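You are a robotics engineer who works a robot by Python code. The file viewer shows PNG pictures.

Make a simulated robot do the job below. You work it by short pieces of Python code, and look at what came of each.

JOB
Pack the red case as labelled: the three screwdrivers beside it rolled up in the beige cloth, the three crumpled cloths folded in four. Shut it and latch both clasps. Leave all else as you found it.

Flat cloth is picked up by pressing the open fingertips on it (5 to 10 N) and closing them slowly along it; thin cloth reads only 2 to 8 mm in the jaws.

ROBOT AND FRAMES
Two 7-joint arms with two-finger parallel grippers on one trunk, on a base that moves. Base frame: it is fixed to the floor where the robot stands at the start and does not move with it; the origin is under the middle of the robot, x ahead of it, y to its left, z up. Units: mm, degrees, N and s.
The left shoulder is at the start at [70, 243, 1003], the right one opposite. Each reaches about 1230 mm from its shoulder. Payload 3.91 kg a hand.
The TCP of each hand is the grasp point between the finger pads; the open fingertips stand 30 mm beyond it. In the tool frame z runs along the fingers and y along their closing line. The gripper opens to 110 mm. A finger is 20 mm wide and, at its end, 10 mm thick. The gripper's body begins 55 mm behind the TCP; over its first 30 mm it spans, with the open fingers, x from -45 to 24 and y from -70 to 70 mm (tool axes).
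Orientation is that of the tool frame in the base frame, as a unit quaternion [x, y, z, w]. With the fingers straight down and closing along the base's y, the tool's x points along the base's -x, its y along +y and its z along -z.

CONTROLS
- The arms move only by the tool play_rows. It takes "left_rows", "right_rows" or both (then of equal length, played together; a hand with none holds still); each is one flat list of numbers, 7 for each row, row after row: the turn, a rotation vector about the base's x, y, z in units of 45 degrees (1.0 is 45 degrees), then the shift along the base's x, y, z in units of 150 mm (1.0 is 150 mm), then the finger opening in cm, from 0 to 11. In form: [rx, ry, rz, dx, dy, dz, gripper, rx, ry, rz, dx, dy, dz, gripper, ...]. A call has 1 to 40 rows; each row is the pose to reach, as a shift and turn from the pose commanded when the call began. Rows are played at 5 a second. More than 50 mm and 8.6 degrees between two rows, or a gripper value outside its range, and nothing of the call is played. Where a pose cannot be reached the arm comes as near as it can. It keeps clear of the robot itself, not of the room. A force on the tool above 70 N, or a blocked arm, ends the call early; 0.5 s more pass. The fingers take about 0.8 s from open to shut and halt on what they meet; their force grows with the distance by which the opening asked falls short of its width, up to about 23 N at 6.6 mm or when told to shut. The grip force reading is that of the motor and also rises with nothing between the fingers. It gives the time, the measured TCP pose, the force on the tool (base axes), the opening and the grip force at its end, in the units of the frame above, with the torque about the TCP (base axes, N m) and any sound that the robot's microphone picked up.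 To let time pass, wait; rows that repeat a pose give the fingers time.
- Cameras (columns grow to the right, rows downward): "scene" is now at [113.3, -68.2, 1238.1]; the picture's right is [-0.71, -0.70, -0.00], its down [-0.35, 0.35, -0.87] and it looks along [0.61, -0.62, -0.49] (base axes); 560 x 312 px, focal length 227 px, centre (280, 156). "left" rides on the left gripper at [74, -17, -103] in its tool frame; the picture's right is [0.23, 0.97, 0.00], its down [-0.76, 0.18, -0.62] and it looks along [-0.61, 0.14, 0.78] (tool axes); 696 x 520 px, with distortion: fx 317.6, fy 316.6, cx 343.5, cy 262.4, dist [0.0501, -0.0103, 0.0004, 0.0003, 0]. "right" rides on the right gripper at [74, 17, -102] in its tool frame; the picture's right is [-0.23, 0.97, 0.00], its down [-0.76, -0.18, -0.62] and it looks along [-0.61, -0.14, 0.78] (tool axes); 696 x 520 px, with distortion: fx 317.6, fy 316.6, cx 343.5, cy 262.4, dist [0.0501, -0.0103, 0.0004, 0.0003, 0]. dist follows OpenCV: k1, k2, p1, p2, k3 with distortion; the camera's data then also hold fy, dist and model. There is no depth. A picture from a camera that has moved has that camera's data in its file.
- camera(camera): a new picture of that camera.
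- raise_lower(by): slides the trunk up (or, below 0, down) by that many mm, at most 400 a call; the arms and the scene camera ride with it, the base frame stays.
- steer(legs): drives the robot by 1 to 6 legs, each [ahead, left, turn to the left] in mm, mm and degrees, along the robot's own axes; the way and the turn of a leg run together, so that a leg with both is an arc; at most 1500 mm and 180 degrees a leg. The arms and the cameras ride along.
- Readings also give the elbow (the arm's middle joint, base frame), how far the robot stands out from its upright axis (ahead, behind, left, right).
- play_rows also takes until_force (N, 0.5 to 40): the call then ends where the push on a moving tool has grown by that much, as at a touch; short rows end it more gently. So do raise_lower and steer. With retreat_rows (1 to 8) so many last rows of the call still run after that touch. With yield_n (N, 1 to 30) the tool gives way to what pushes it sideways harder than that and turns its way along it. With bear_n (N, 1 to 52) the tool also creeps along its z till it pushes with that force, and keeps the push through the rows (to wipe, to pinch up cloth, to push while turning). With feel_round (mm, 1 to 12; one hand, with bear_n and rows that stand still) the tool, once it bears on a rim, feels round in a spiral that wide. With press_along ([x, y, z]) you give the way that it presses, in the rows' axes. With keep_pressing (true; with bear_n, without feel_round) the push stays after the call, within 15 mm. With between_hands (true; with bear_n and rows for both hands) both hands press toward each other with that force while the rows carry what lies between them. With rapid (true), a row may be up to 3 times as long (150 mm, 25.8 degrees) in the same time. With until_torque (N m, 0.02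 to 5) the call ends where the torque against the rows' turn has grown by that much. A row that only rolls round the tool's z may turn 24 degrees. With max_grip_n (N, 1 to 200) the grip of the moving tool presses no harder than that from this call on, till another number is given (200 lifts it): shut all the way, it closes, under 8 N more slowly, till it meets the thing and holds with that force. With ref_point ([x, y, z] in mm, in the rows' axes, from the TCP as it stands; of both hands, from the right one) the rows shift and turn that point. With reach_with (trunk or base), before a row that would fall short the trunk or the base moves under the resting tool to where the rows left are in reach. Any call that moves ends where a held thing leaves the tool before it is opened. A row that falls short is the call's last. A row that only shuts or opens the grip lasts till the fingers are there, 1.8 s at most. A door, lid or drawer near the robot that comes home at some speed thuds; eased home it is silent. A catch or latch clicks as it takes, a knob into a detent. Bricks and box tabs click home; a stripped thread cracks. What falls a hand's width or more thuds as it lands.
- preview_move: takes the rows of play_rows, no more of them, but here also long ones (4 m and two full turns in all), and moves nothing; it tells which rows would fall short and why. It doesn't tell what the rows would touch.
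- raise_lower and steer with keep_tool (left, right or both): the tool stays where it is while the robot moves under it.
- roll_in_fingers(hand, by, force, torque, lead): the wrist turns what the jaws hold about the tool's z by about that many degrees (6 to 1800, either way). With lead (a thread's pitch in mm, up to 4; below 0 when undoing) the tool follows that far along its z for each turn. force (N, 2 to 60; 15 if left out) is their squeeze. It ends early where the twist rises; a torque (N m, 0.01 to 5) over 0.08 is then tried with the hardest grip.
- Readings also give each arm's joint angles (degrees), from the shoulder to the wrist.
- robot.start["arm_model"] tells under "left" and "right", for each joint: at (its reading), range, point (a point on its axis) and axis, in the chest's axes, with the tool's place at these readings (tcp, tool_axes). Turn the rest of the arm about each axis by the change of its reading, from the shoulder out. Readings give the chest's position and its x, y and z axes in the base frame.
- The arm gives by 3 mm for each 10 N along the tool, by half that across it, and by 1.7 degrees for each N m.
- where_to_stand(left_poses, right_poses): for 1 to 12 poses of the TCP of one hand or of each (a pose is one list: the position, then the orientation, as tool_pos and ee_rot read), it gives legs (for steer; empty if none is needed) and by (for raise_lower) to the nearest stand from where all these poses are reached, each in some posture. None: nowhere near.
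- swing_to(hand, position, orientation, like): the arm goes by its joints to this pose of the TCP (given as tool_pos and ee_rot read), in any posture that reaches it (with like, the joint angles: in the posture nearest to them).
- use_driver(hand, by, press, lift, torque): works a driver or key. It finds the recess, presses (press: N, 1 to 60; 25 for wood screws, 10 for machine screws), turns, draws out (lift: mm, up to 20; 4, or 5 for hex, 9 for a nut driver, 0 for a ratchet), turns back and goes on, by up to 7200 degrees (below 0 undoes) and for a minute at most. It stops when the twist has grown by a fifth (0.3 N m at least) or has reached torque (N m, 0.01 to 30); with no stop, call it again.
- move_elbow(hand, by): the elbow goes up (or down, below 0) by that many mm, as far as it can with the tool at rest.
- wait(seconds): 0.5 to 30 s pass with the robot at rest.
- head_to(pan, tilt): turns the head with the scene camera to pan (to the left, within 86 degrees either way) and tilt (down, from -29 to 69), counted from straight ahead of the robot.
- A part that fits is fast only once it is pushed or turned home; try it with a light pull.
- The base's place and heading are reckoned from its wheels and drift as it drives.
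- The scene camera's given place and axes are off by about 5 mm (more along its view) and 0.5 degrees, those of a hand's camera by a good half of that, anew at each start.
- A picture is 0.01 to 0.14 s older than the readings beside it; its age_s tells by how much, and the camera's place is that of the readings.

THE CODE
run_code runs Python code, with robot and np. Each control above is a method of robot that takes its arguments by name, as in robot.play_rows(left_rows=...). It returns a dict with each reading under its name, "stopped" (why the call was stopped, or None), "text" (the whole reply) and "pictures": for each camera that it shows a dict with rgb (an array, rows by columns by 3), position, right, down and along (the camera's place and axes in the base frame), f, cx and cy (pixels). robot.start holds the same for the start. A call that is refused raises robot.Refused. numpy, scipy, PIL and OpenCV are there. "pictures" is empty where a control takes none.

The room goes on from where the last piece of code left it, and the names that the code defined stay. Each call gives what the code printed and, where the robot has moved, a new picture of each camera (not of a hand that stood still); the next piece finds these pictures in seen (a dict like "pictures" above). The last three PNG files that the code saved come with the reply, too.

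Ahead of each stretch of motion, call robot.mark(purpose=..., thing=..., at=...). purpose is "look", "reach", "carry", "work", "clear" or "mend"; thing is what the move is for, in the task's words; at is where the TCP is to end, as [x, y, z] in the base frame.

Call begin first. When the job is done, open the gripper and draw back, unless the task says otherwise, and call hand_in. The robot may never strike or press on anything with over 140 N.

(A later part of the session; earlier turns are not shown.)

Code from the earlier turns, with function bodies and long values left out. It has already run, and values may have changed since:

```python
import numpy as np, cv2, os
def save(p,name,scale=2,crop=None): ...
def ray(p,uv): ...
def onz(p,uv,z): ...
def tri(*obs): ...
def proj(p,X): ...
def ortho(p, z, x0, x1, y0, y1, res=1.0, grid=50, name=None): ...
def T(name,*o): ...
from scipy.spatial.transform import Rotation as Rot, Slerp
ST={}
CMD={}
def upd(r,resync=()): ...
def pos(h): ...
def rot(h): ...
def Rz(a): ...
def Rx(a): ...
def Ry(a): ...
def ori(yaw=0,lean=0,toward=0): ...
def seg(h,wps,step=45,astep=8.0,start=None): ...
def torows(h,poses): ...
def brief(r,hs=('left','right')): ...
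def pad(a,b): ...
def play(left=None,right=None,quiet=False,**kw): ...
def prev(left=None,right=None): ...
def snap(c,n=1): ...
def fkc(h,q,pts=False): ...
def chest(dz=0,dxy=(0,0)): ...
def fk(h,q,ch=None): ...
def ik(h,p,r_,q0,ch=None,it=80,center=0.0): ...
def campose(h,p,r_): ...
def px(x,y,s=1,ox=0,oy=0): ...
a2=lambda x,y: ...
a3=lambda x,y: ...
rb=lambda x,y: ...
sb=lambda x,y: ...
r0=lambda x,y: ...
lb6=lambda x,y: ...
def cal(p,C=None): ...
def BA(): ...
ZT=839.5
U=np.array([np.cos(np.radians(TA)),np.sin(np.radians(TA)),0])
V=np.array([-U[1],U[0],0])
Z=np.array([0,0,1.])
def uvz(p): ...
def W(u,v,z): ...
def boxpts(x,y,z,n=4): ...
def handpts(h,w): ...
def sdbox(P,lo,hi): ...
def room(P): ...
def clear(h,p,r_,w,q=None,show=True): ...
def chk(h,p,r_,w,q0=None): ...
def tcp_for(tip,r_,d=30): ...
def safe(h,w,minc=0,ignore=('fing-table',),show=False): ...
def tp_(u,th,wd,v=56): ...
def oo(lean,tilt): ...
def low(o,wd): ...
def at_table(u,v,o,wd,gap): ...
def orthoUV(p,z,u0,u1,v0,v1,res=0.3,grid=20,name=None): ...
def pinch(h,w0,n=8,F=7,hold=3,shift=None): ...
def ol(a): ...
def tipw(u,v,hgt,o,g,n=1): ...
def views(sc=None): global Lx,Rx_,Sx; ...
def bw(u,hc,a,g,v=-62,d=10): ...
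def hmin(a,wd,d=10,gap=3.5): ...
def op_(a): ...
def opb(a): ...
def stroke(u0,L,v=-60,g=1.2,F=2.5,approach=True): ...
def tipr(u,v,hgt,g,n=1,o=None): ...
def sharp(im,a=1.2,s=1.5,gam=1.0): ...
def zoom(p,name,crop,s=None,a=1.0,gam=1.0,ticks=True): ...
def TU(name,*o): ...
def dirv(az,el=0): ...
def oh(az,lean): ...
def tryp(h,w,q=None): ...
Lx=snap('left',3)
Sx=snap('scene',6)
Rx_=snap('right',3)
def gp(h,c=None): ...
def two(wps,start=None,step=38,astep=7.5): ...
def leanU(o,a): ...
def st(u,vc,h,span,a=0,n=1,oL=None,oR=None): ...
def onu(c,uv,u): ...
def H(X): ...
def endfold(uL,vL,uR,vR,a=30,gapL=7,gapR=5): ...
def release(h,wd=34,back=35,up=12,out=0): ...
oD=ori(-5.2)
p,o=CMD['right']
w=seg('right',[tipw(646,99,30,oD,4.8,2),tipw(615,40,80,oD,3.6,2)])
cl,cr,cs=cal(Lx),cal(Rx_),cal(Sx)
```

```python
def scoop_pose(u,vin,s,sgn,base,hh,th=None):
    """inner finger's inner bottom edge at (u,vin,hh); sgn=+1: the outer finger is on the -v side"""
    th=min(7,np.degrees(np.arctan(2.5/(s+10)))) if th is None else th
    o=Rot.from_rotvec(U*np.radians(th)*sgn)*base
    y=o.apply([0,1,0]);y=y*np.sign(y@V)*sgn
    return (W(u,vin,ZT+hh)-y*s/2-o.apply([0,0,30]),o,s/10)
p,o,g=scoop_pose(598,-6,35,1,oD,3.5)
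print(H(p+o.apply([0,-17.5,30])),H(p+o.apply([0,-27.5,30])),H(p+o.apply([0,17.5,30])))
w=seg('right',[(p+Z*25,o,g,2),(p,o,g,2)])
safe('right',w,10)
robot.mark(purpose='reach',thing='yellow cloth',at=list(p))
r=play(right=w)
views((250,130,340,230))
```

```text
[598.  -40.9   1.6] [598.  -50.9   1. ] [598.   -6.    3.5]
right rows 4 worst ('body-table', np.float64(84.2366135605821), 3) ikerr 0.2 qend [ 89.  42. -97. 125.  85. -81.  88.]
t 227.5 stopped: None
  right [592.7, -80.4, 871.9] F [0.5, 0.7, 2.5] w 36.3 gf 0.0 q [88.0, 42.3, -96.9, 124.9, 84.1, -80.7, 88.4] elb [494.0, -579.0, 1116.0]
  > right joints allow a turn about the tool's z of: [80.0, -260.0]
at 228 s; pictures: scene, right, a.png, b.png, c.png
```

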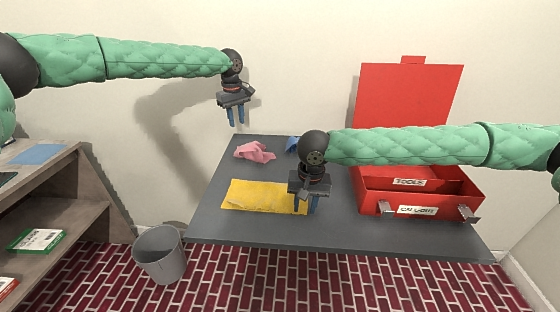

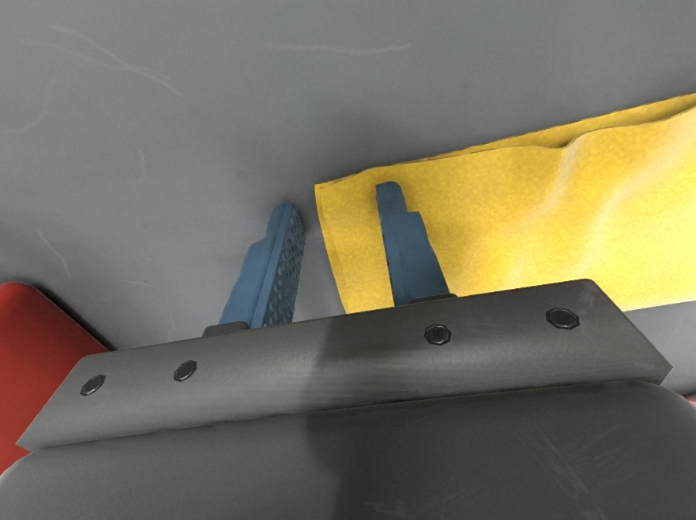

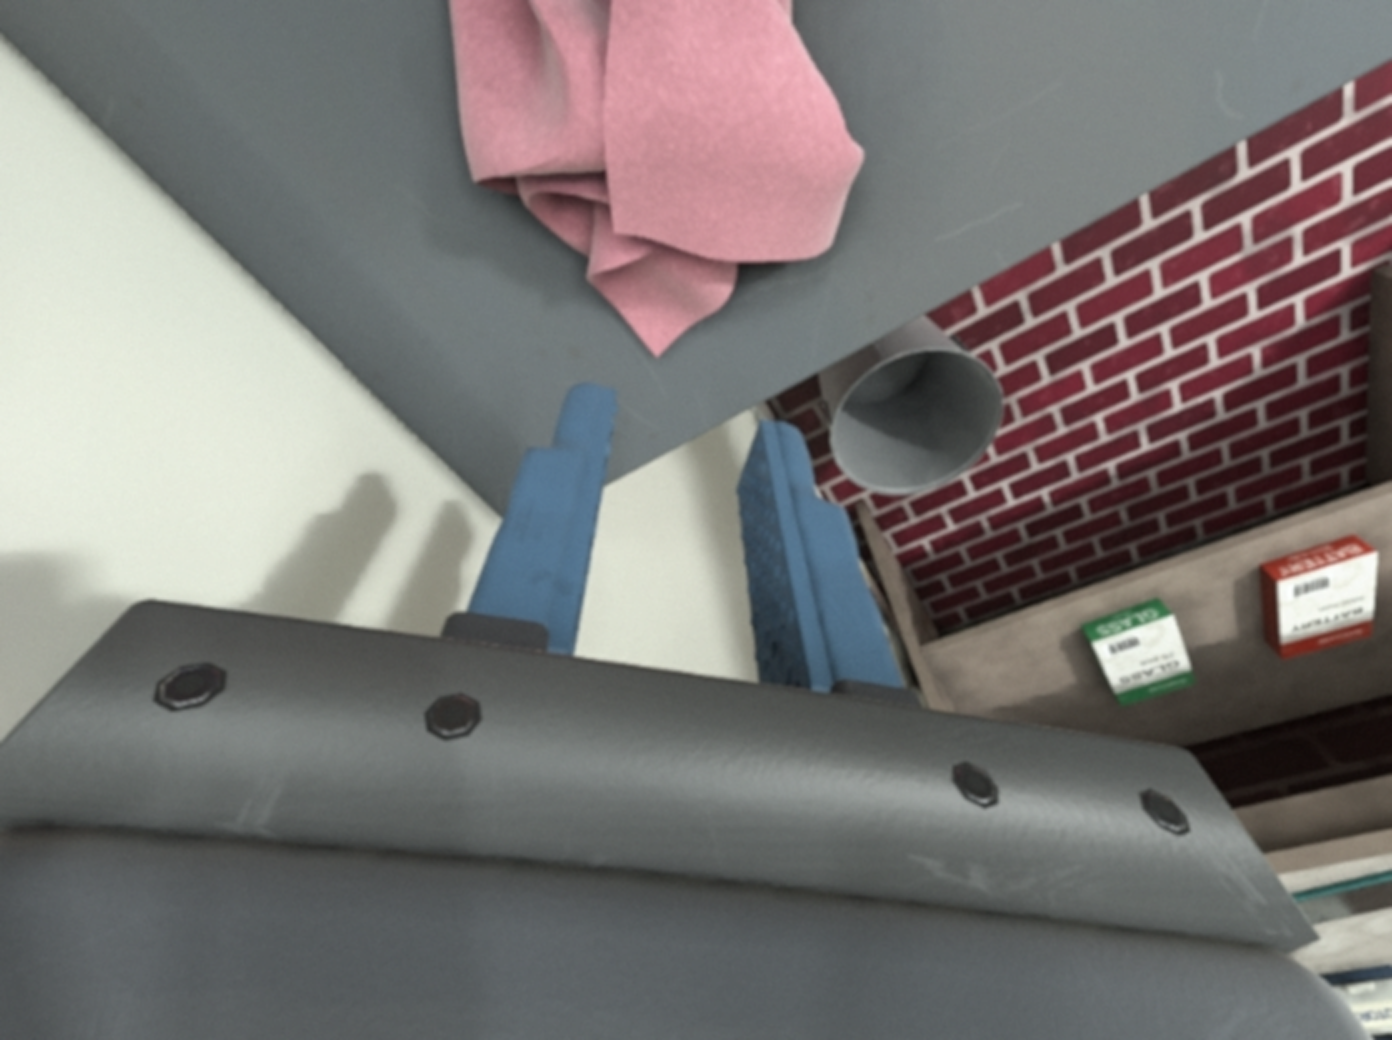

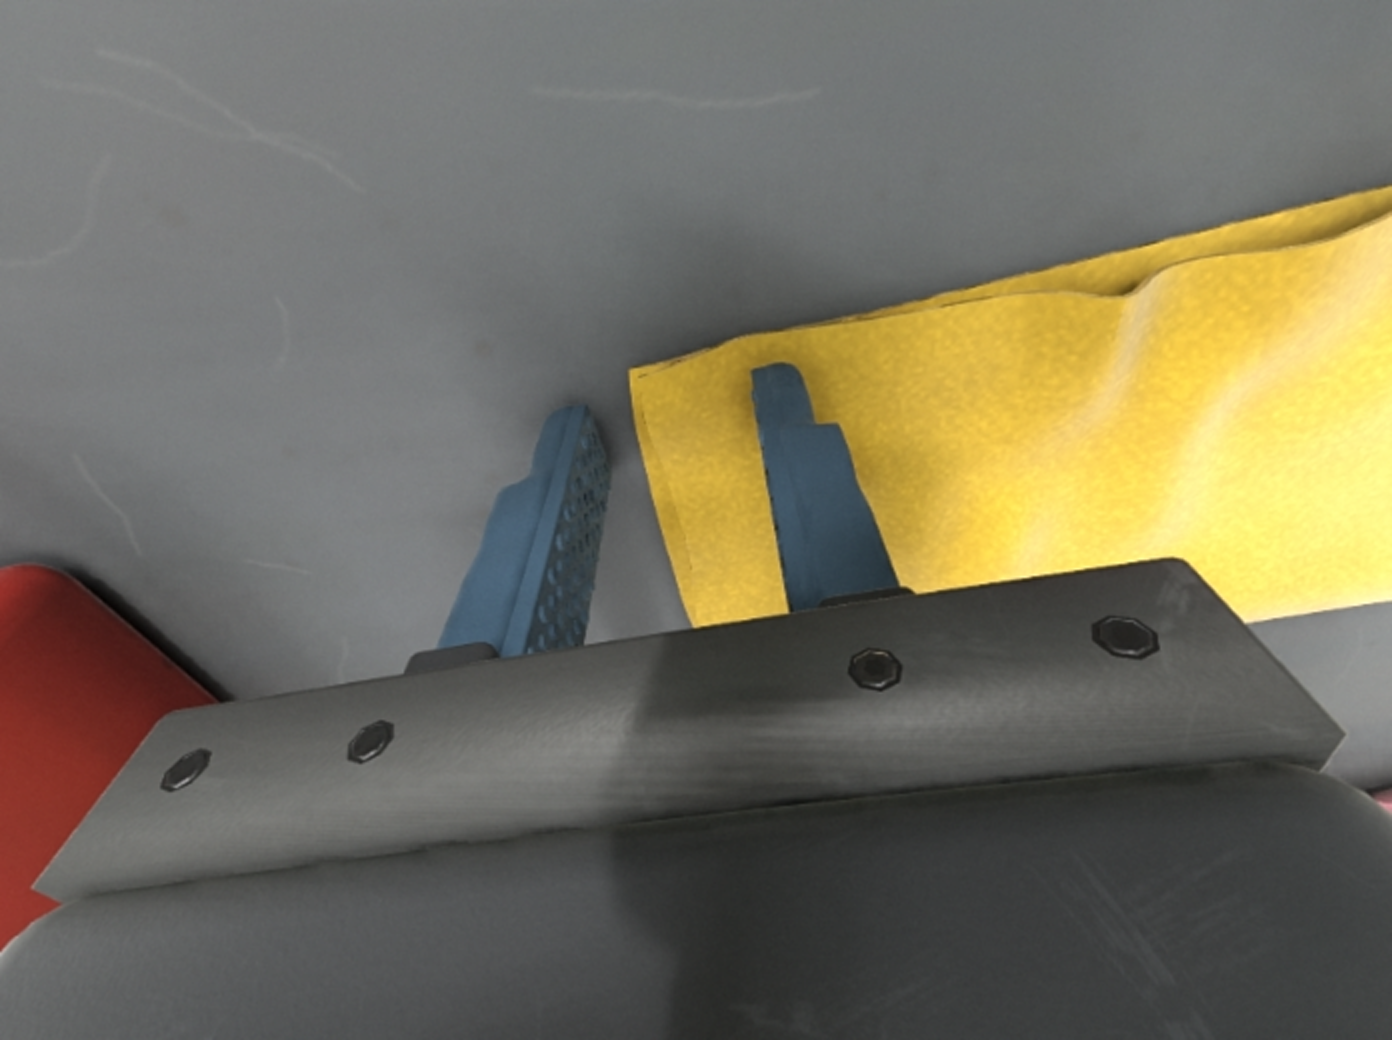

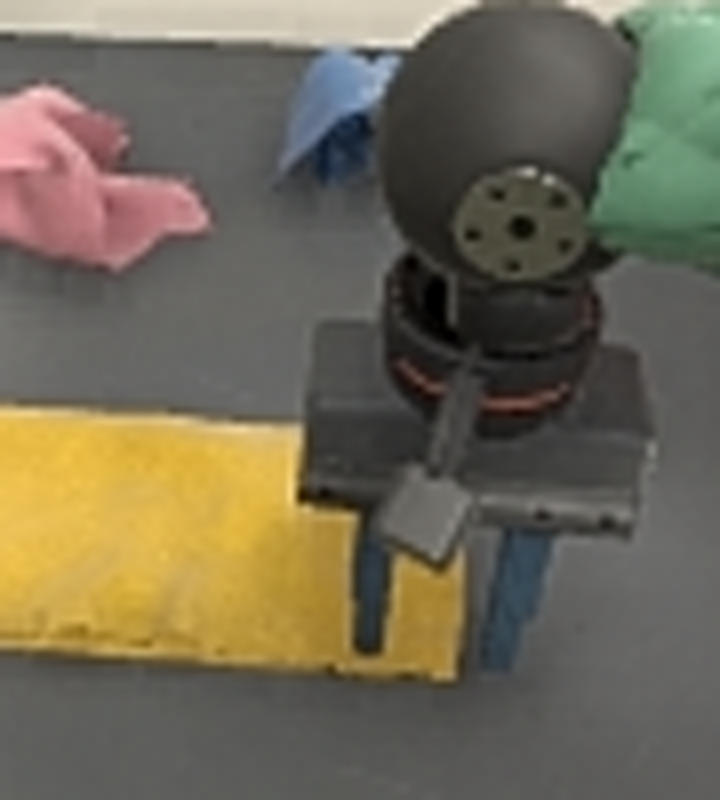

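```python
print([ (k,v) for k,v in ST.items() if 'orque' in k])
def scoop(h,u,vin,s0,sgn,base,hh,n=9,F=9,hold=3):
    return [scoop_pose(u,vin,s0,sgn,base,hh)]*hold+[scoop_pose(u,vin,s0*(1-(i+1)/n),sgn,base,hh) for i in range(n)]
w=scoop('right',598,-6,35,1,oD,3.5)
r=play(right=w,bear_n=9)
print([ (k,v) for k,v in ST.items() if 'orque' in k])
print(H(pos('right')+rot('right').apply([0,0,30])))
views((250,130,340,230));zoom(Rx_,'a.png',(260,110,440,330),a=1.3,gam=1.2)
```

```text
[('left_torque', [0.02, -0.04, 0.0]), ('right_torque', [-0.02, -0.05, 0.02])]
t 230.4 stopped: None
  right [594.5, -65.2, 871.9] F [-1.0, -1.8, 8.1] w 3.3 gf 18.0 q [86.7, 42.0, -95.6, 124.5, 84.1, -78.1, 87.9] elb [496.0, -576.0, 1108.0]
  > right joints allow a turn about the tool's z of: [80.0, -260.0]
[('left_torque', [-0.02, -0.08, 0.0]), ('right_torque', [-0.01, 0.07, 0.01])]
[597.8  -7.5   2.6]
at 230 s; pictures: scene, right, b.png, c.png, a.png
```

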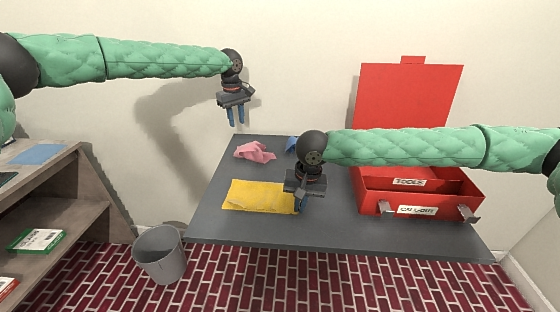

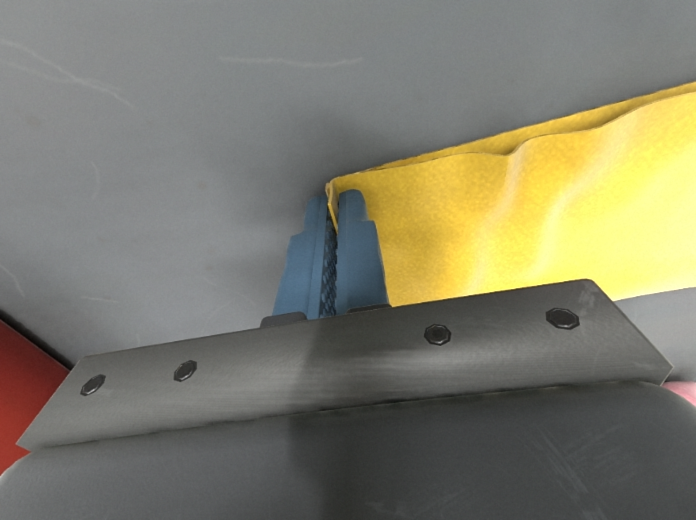

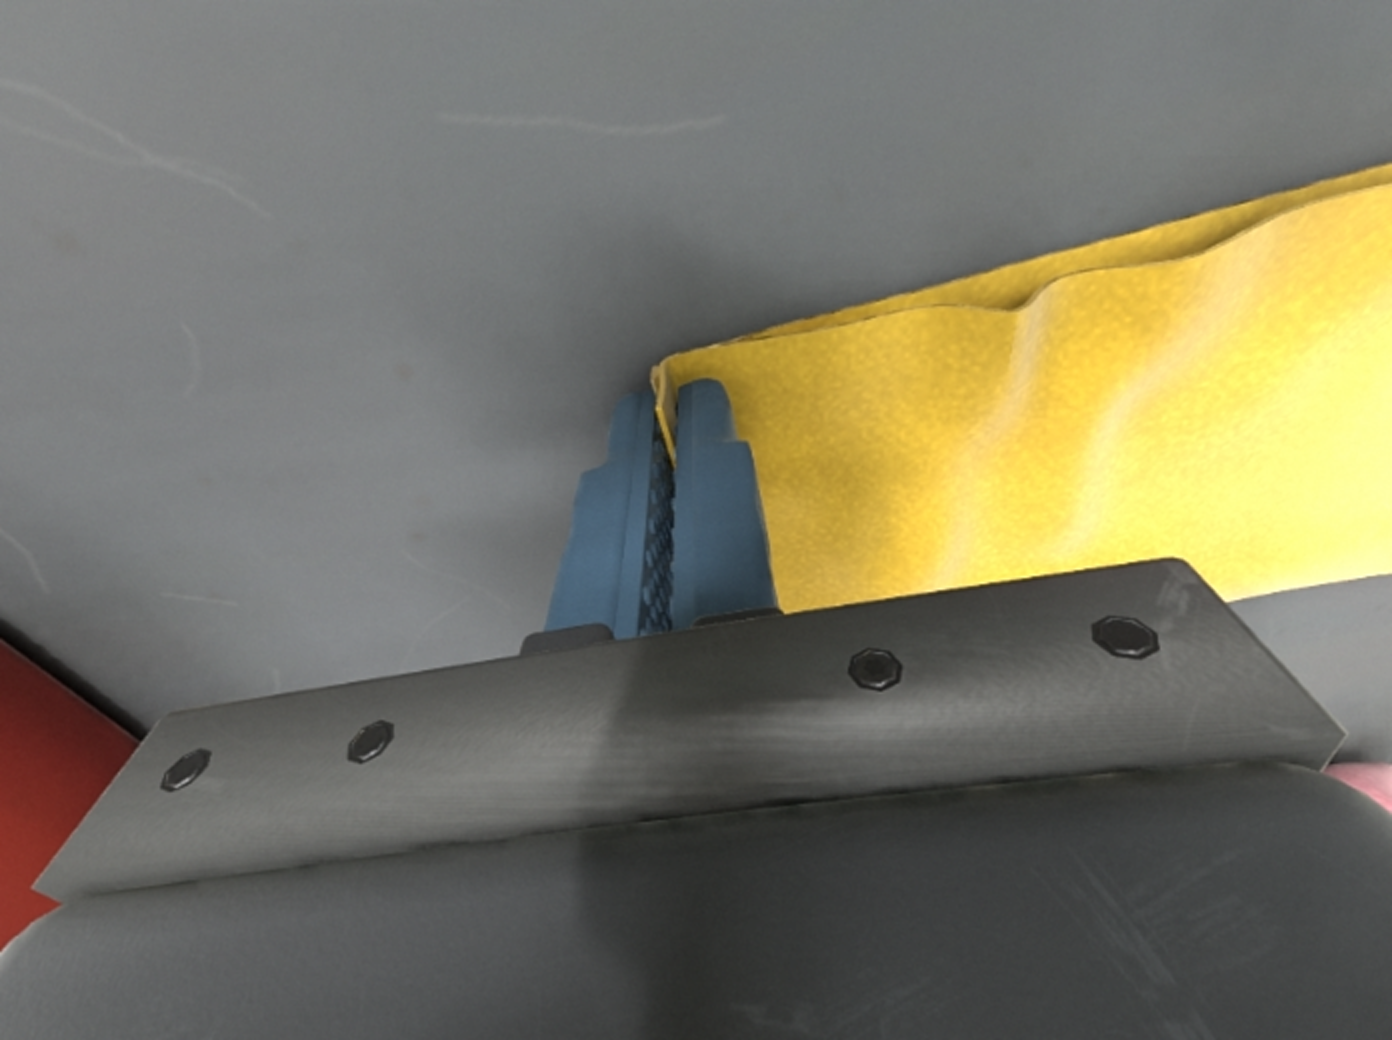

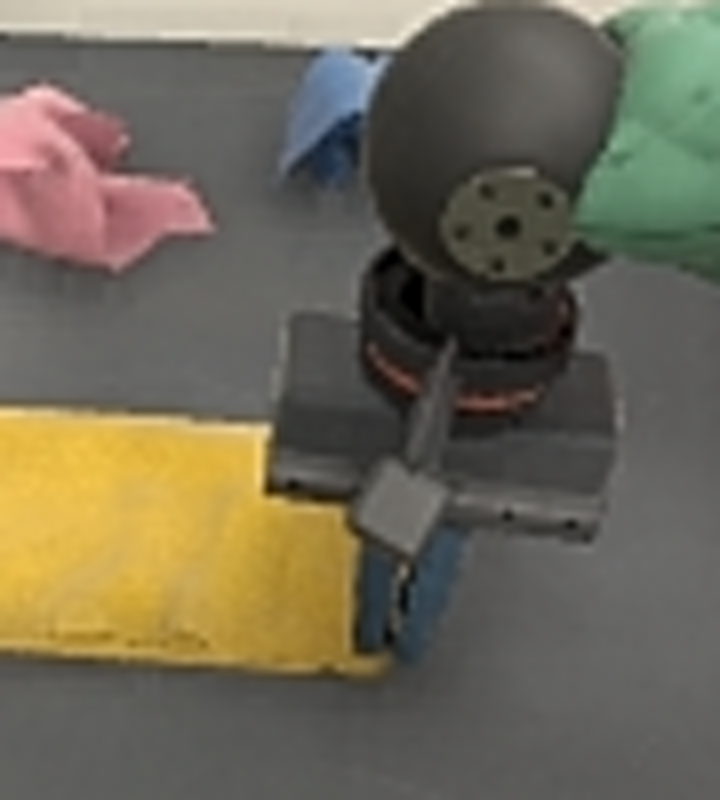

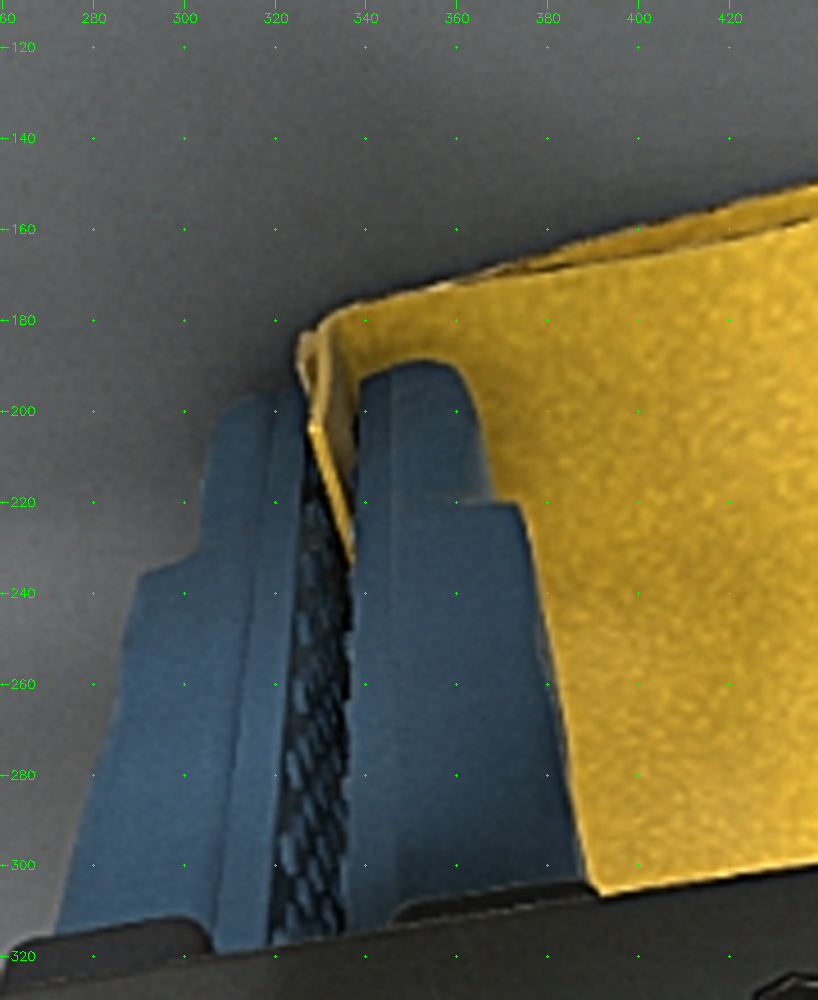

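```python
oA=ori(-50)
L=seg('left',[tipw(700,215,100,ori(-25),3.0),tipw(622,186,45,oA,3.0)])
oRn=leanU(oD,10)
R=seg('right',[tipw(598,-7,8,oRn,0,3)])
safe('left',L,10);safe('right',R,10)
robot.mark(purpose='mend',thing='yellow cloth',at=list(L[-1][0]))
r=play(L,R)
views((190,130,340,230))
cl,cr,cs=cal(Lx),cal(Rx_),cal(Sx)
orthoUV(cl,ZT+4,560,740,100,250,0.2,20,'b.png')
```

```text
left rows 13 worst ('body-wall', np.float64(83.62015959818814), 0) ikerr 0.4 qend [ 106.   43. -113.  121.   94.  -74.   26.]
right rows 3 worst ('body-table', np.float64(82.99367460808594), 0) ikerr 0.0 qend [ 90.  39. -99. 128.  74. -84.  96.]
t 234.1 stopped: None
  left [636.3, 128.3, 912.0] F [-0.1, -0.1, -0.5] w 31.4 gf 0.0 q [105.9, 42.4, -113.0, 120.7, 94.3, -74.0, 25.5] elb [480.0, 582.0, 1237.9]
  right [588.9, -59.3, 874.5] F [0.1, -0.5, 2.0] w 3.3 gf 18.2 q [89.1, 38.8, -98.6, 127.8, 73.7, -83.6, 95.9] elb [514.0, -553.0, 1124.0]
  > left joints allow a turn about the tool's z of: [190.0, -150.0]
  > right joints allow a turn about the tool's z of: [80.0, -270.0]
at 234 s; pictures: scene, right, left, a.png, c.png, b.png
```

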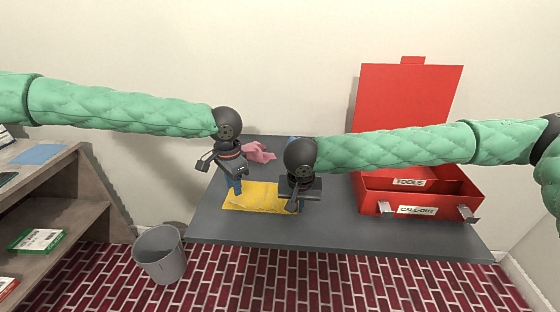

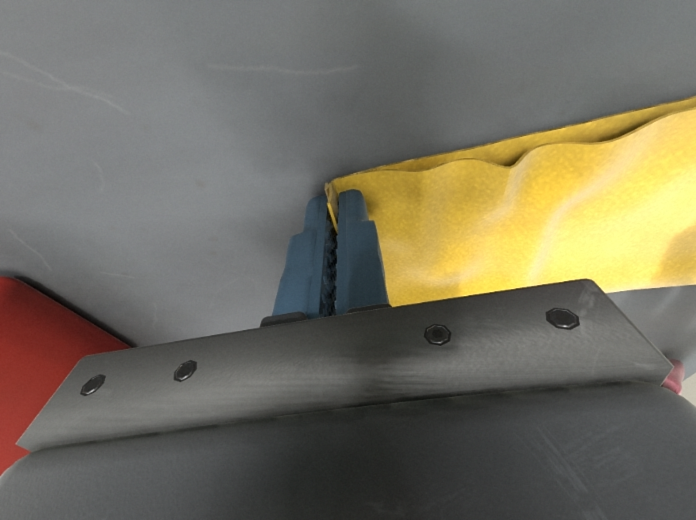

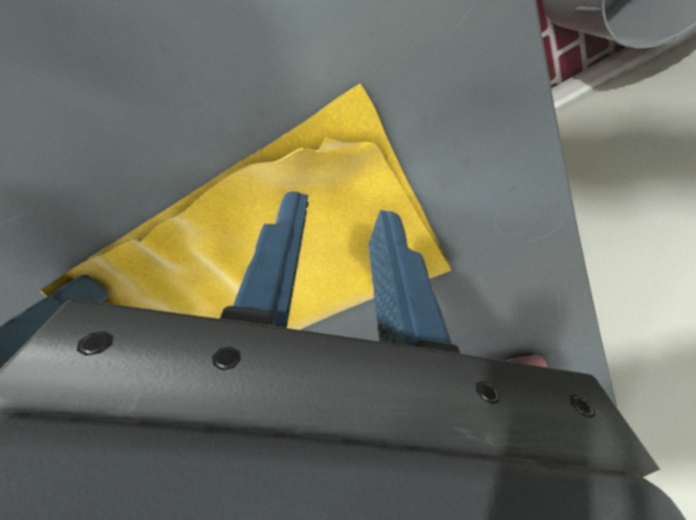

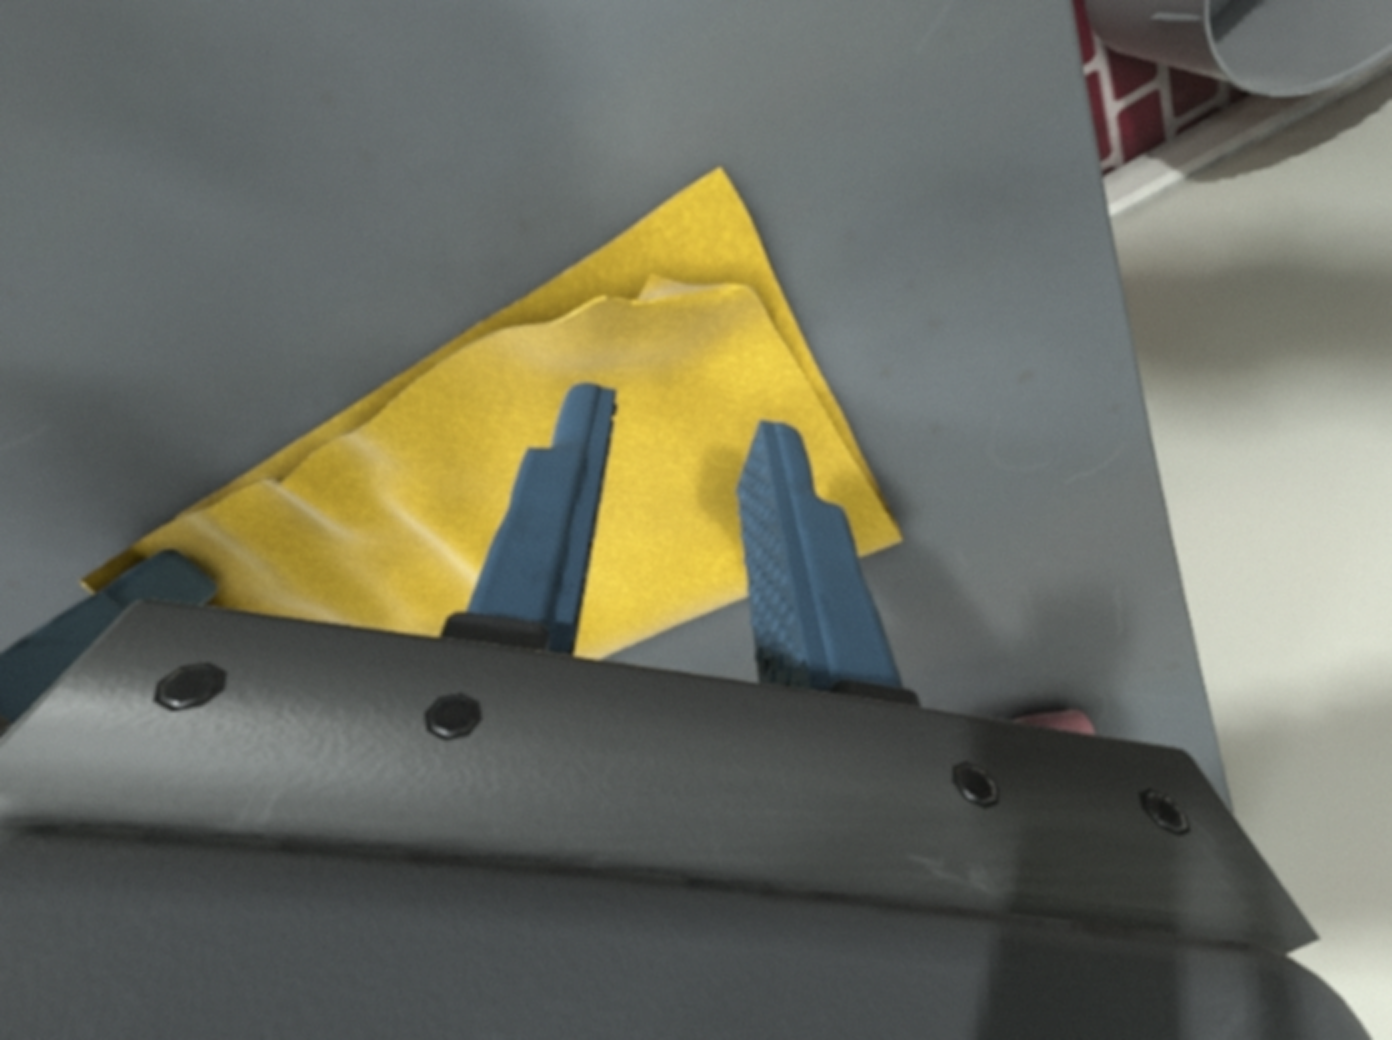

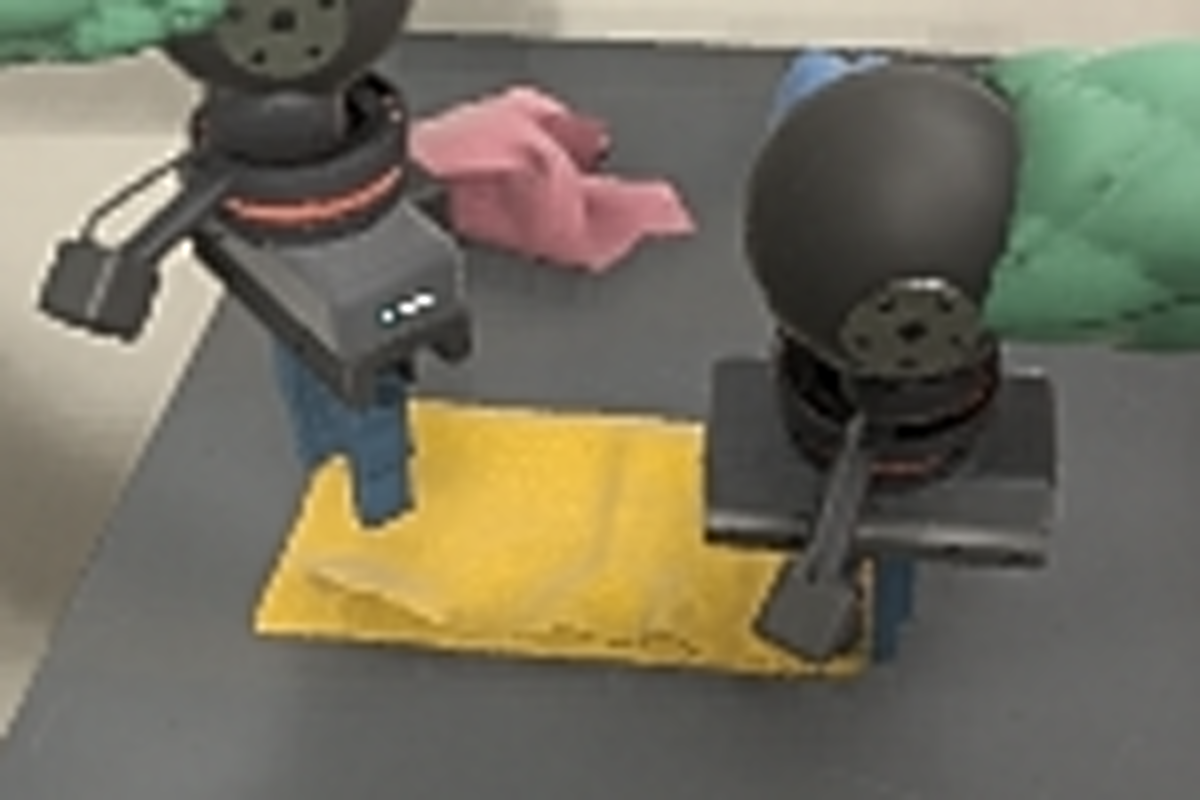

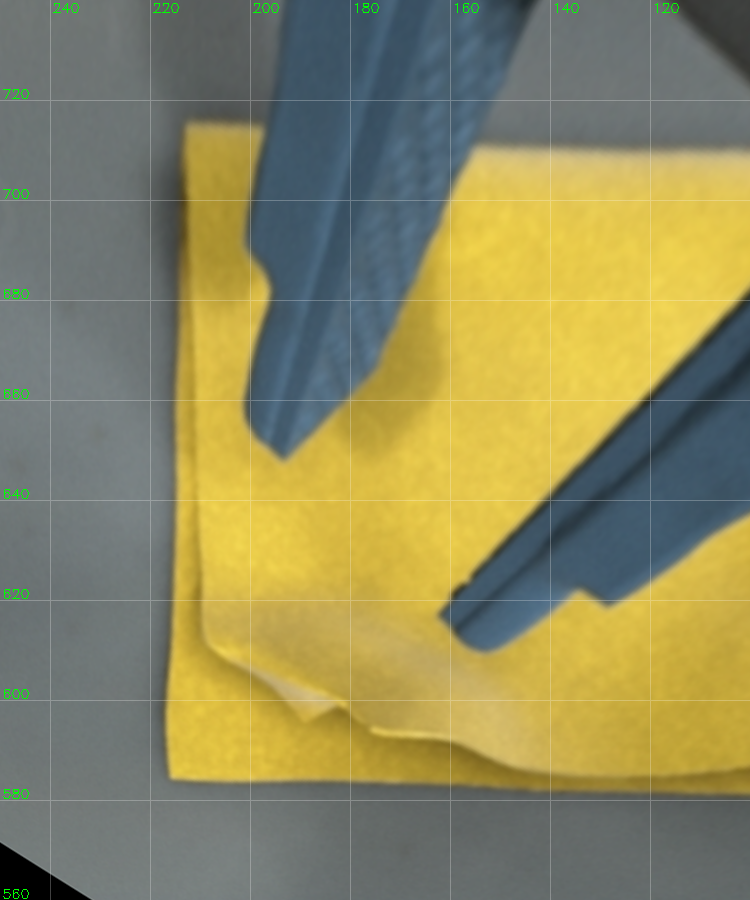

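```python
L=seg('left',[tipw(620,181,6,oA,3.0,3)])
r=play(L,quiet=True)
r=pinch('left',3.0,6,5,hold=2)
L=seg('left',[tipw(618,183,24,oA,0,2)])
r=play(L)
views((190,130,340,230))
```

```text
t 238.2 stopped: None
  left [633.9, 123.7, 872.3] F [0.0, -0.2, 3.9] w 0.0 gf 17.4 q [103.2, 41.4, -114.6, 120.3, 91.1, -71.8, 26.8] elb [490.0, 575.0, 1219.0]
  > left joints allow a turn about the tool's z of: [190.0, -140.0]
t 239.1 stopped: None
  left [632.1, 126.1, 891.3] F [-0.3, -0.2, -0.7] w 0.0 gf 17.9 q [104.2, 42.4, -113.5, 121.1, 92.1, -72.6, 26.2] elb [483.0, 582.0, 1226.0]
  > left joints allow a turn about the tool's z of: [190.0, -140.0]
at 239 s; pictures: scene, left, a.png, b.png, c.png
```

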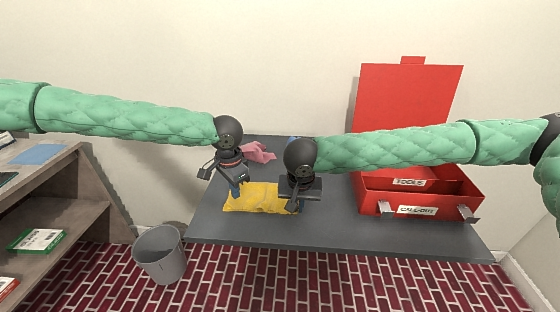

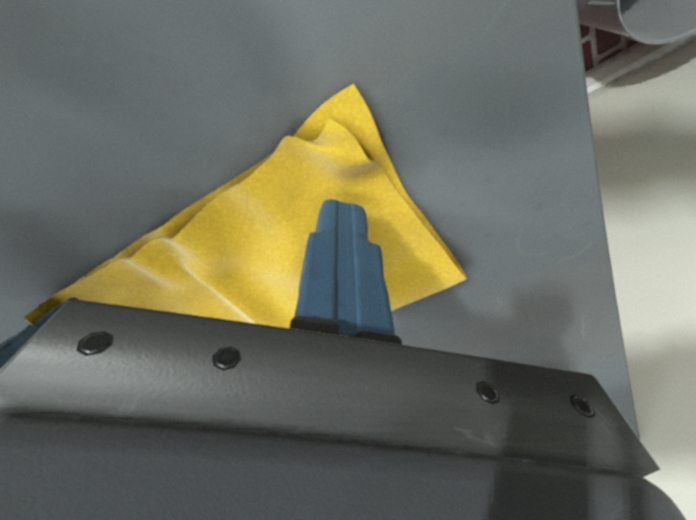

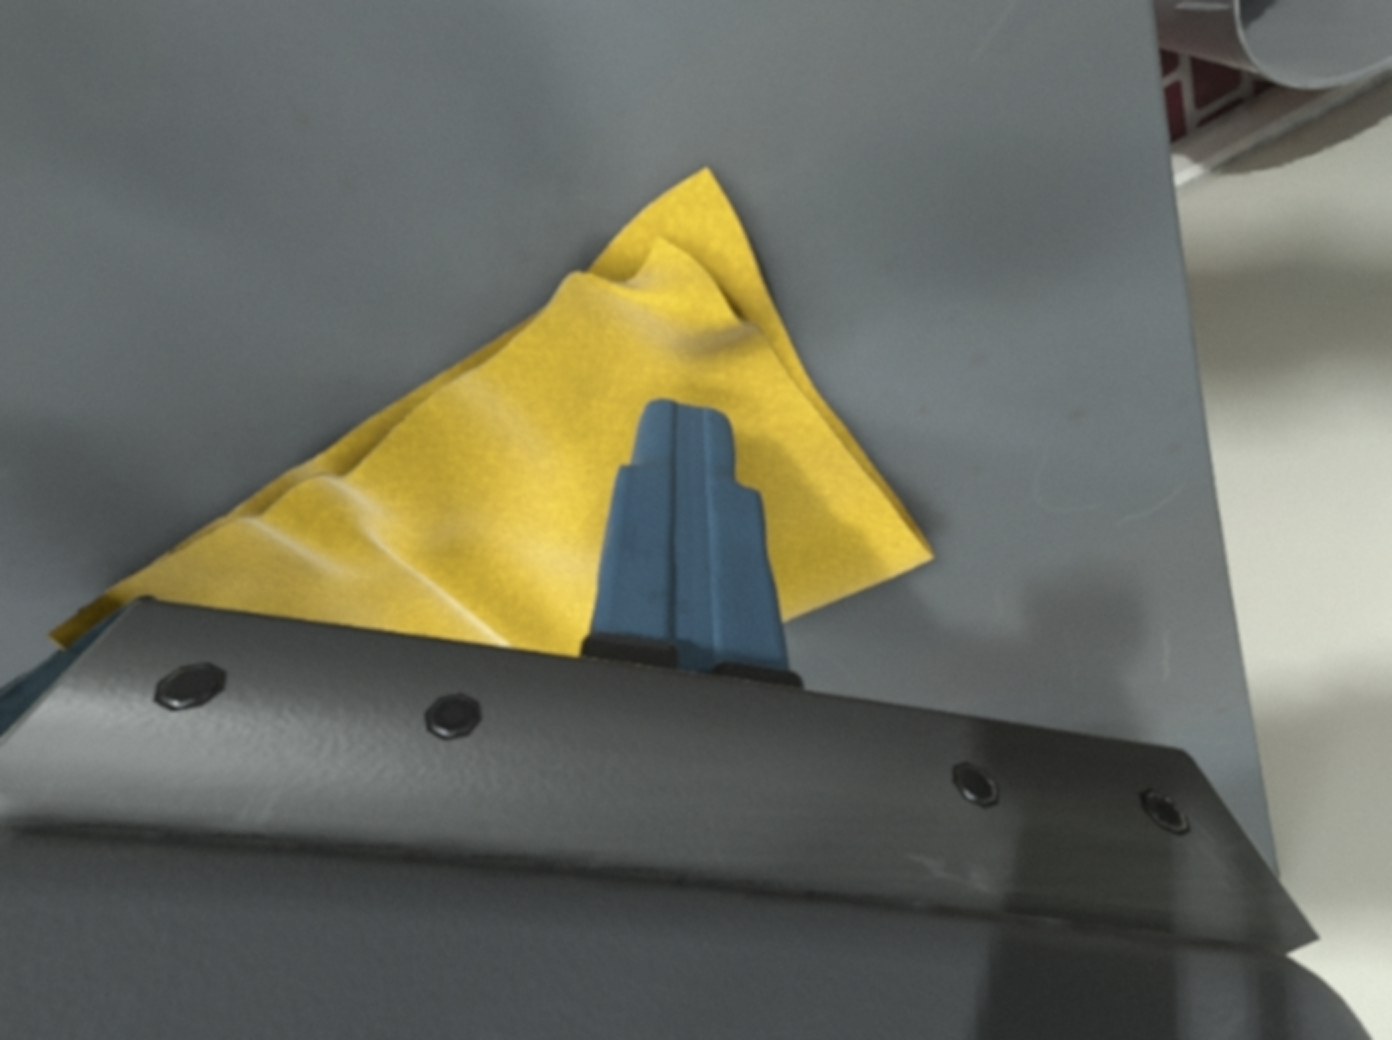

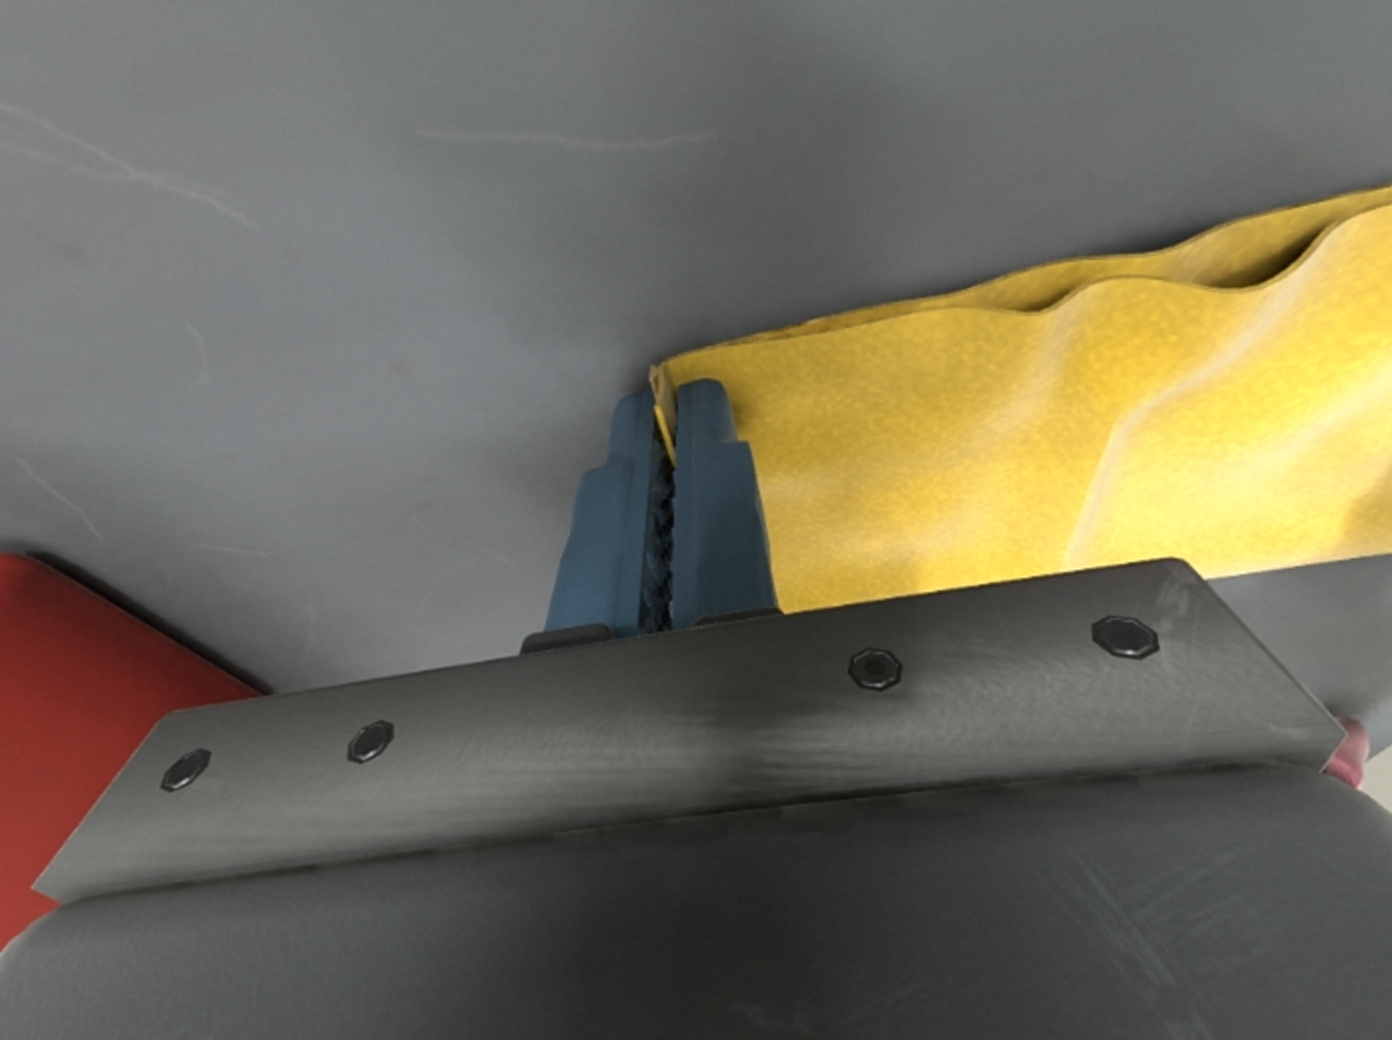

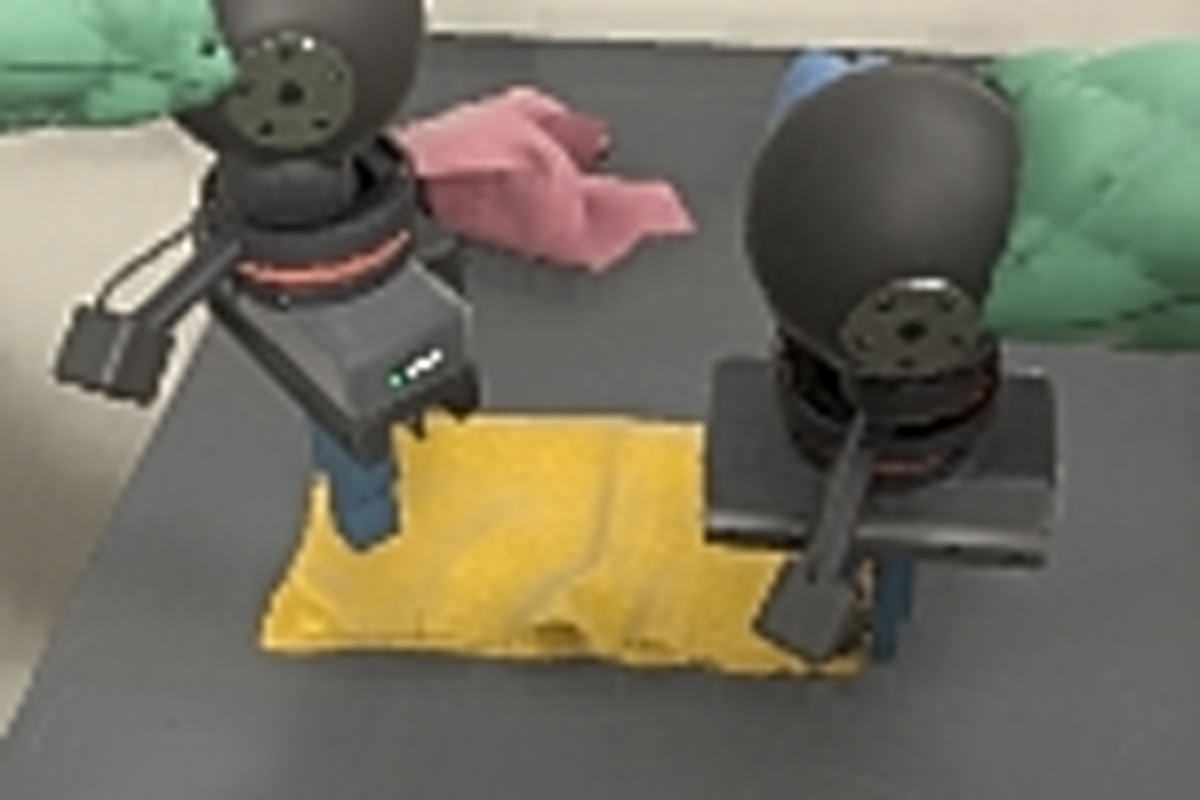

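```python
def handcloud(h,p,o,w=10):
    s=-17 if h=='left' else 17
    def box(x0,x1,y0,y1,z0,z1,n=6): return np.array(np.meshgrid(np.linspace(x0,x1,n),np.linspace(y0,y1,n+3),np.linspace(z0,z1,n))).reshape(3,-1).T
    P=[box(-45,24,-70,70,-85,-55),box(-55,35,-60,60,-125,-85),box(58,100,s-22,s+22,-130,-88),box(-10,10,-w/2-15,w/2+15,-55,30),box(30,80,s-8,s+8,-160,-120,3)]
    a=np.linspace(0,2*np.pi,16)
    for z,r_ in[(-135,45),(-160,45),(-190,45),(-220,55),(-250,60),(-280,45)]: P.append(np.c_[r_*np.cos(a),r_*np.sin(a),a*0+z])
    return p+o.apply(np.vstack(P))
from scipy.spatial import cKDTree
def hh(L,R):
    L,R=pad(L,R);d=[cKDTree(handcloud('left',a[0],a[1],a[2]*10)).query(handcloud('right',b[0],b[1],b[2]*10))[0].min() for a,b in zip(L,R)]
    return round(min(d)),int(np.argmin(d))
oLf=leanU(oD,-17);oRn=leanU(oD,16)
L=seg('left',[tipw(650,160,60,ori(-35,5,175),2.0),tipw(700,60,70,leanU(ori(-12),-15),3.6),tipw(698,-26,45,oLf,3.6)])
R=seg('right',[tipw(598,-7,9,oRn,0,3)])
print(hh(L,R));safe('left',L,10);safe('right',R,10)
prev(L,R)
```

```text
(28, 0)
left rows 8 worst ('body-case', np.float64(101.78652231728094), 7) ikerr 0.0 qend [ 102.   16. -110.   94.  117.  -80.   65.]
right rows 3 worst ('body-table', np.float64(84.09194761514914), 2) ikerr 0.4 qend [  90.   39. -100.  131.   67.  -85.   99.]
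every row is in reach
at 239 s; pictures: scene
```

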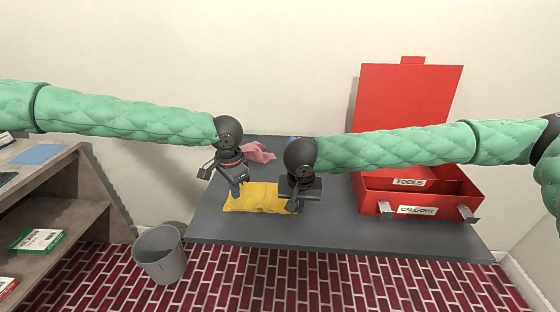

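```python
robot.mark(purpose='reach',thing='yellow cloth',at=list(L[-1][0]))
r=play(L,R)
views((190,130,340,230))
cl,cr,cs=cal(Lx),cal(Rx_),cal(Sx)
orthoUV(cl,ZT+6,560,740,-70,230,0.25,20,'b.png')
```

```text
t 241.7 stopped: None
  left [701.4, -89.6, 910.2] F [-0.3, -0.2, -0.3] w 35.6 gf 0.1 q [101.7, 16.0, -109.9, 93.7, 116.9, -79.5, 64.8] elb [590.9, 358.0, 1231.0]
  right [586.5, -59.6, 875.2] F [-0.5, 0.5, 3.6] w 3.3 gf 17.7 q [89.5, 38.5, -99.8, 130.3, 67.0, -84.7, 99.4] elb [516.0, -550.0, 1126.0]
  > left joints allow a turn about the tool's z of: [240.0, -130.0]
  > right joints allow a turn about the tool's z of: [90.0, -280.0]
at 242 s; pictures: scene, right, left, a.png, c.png, b.png
```

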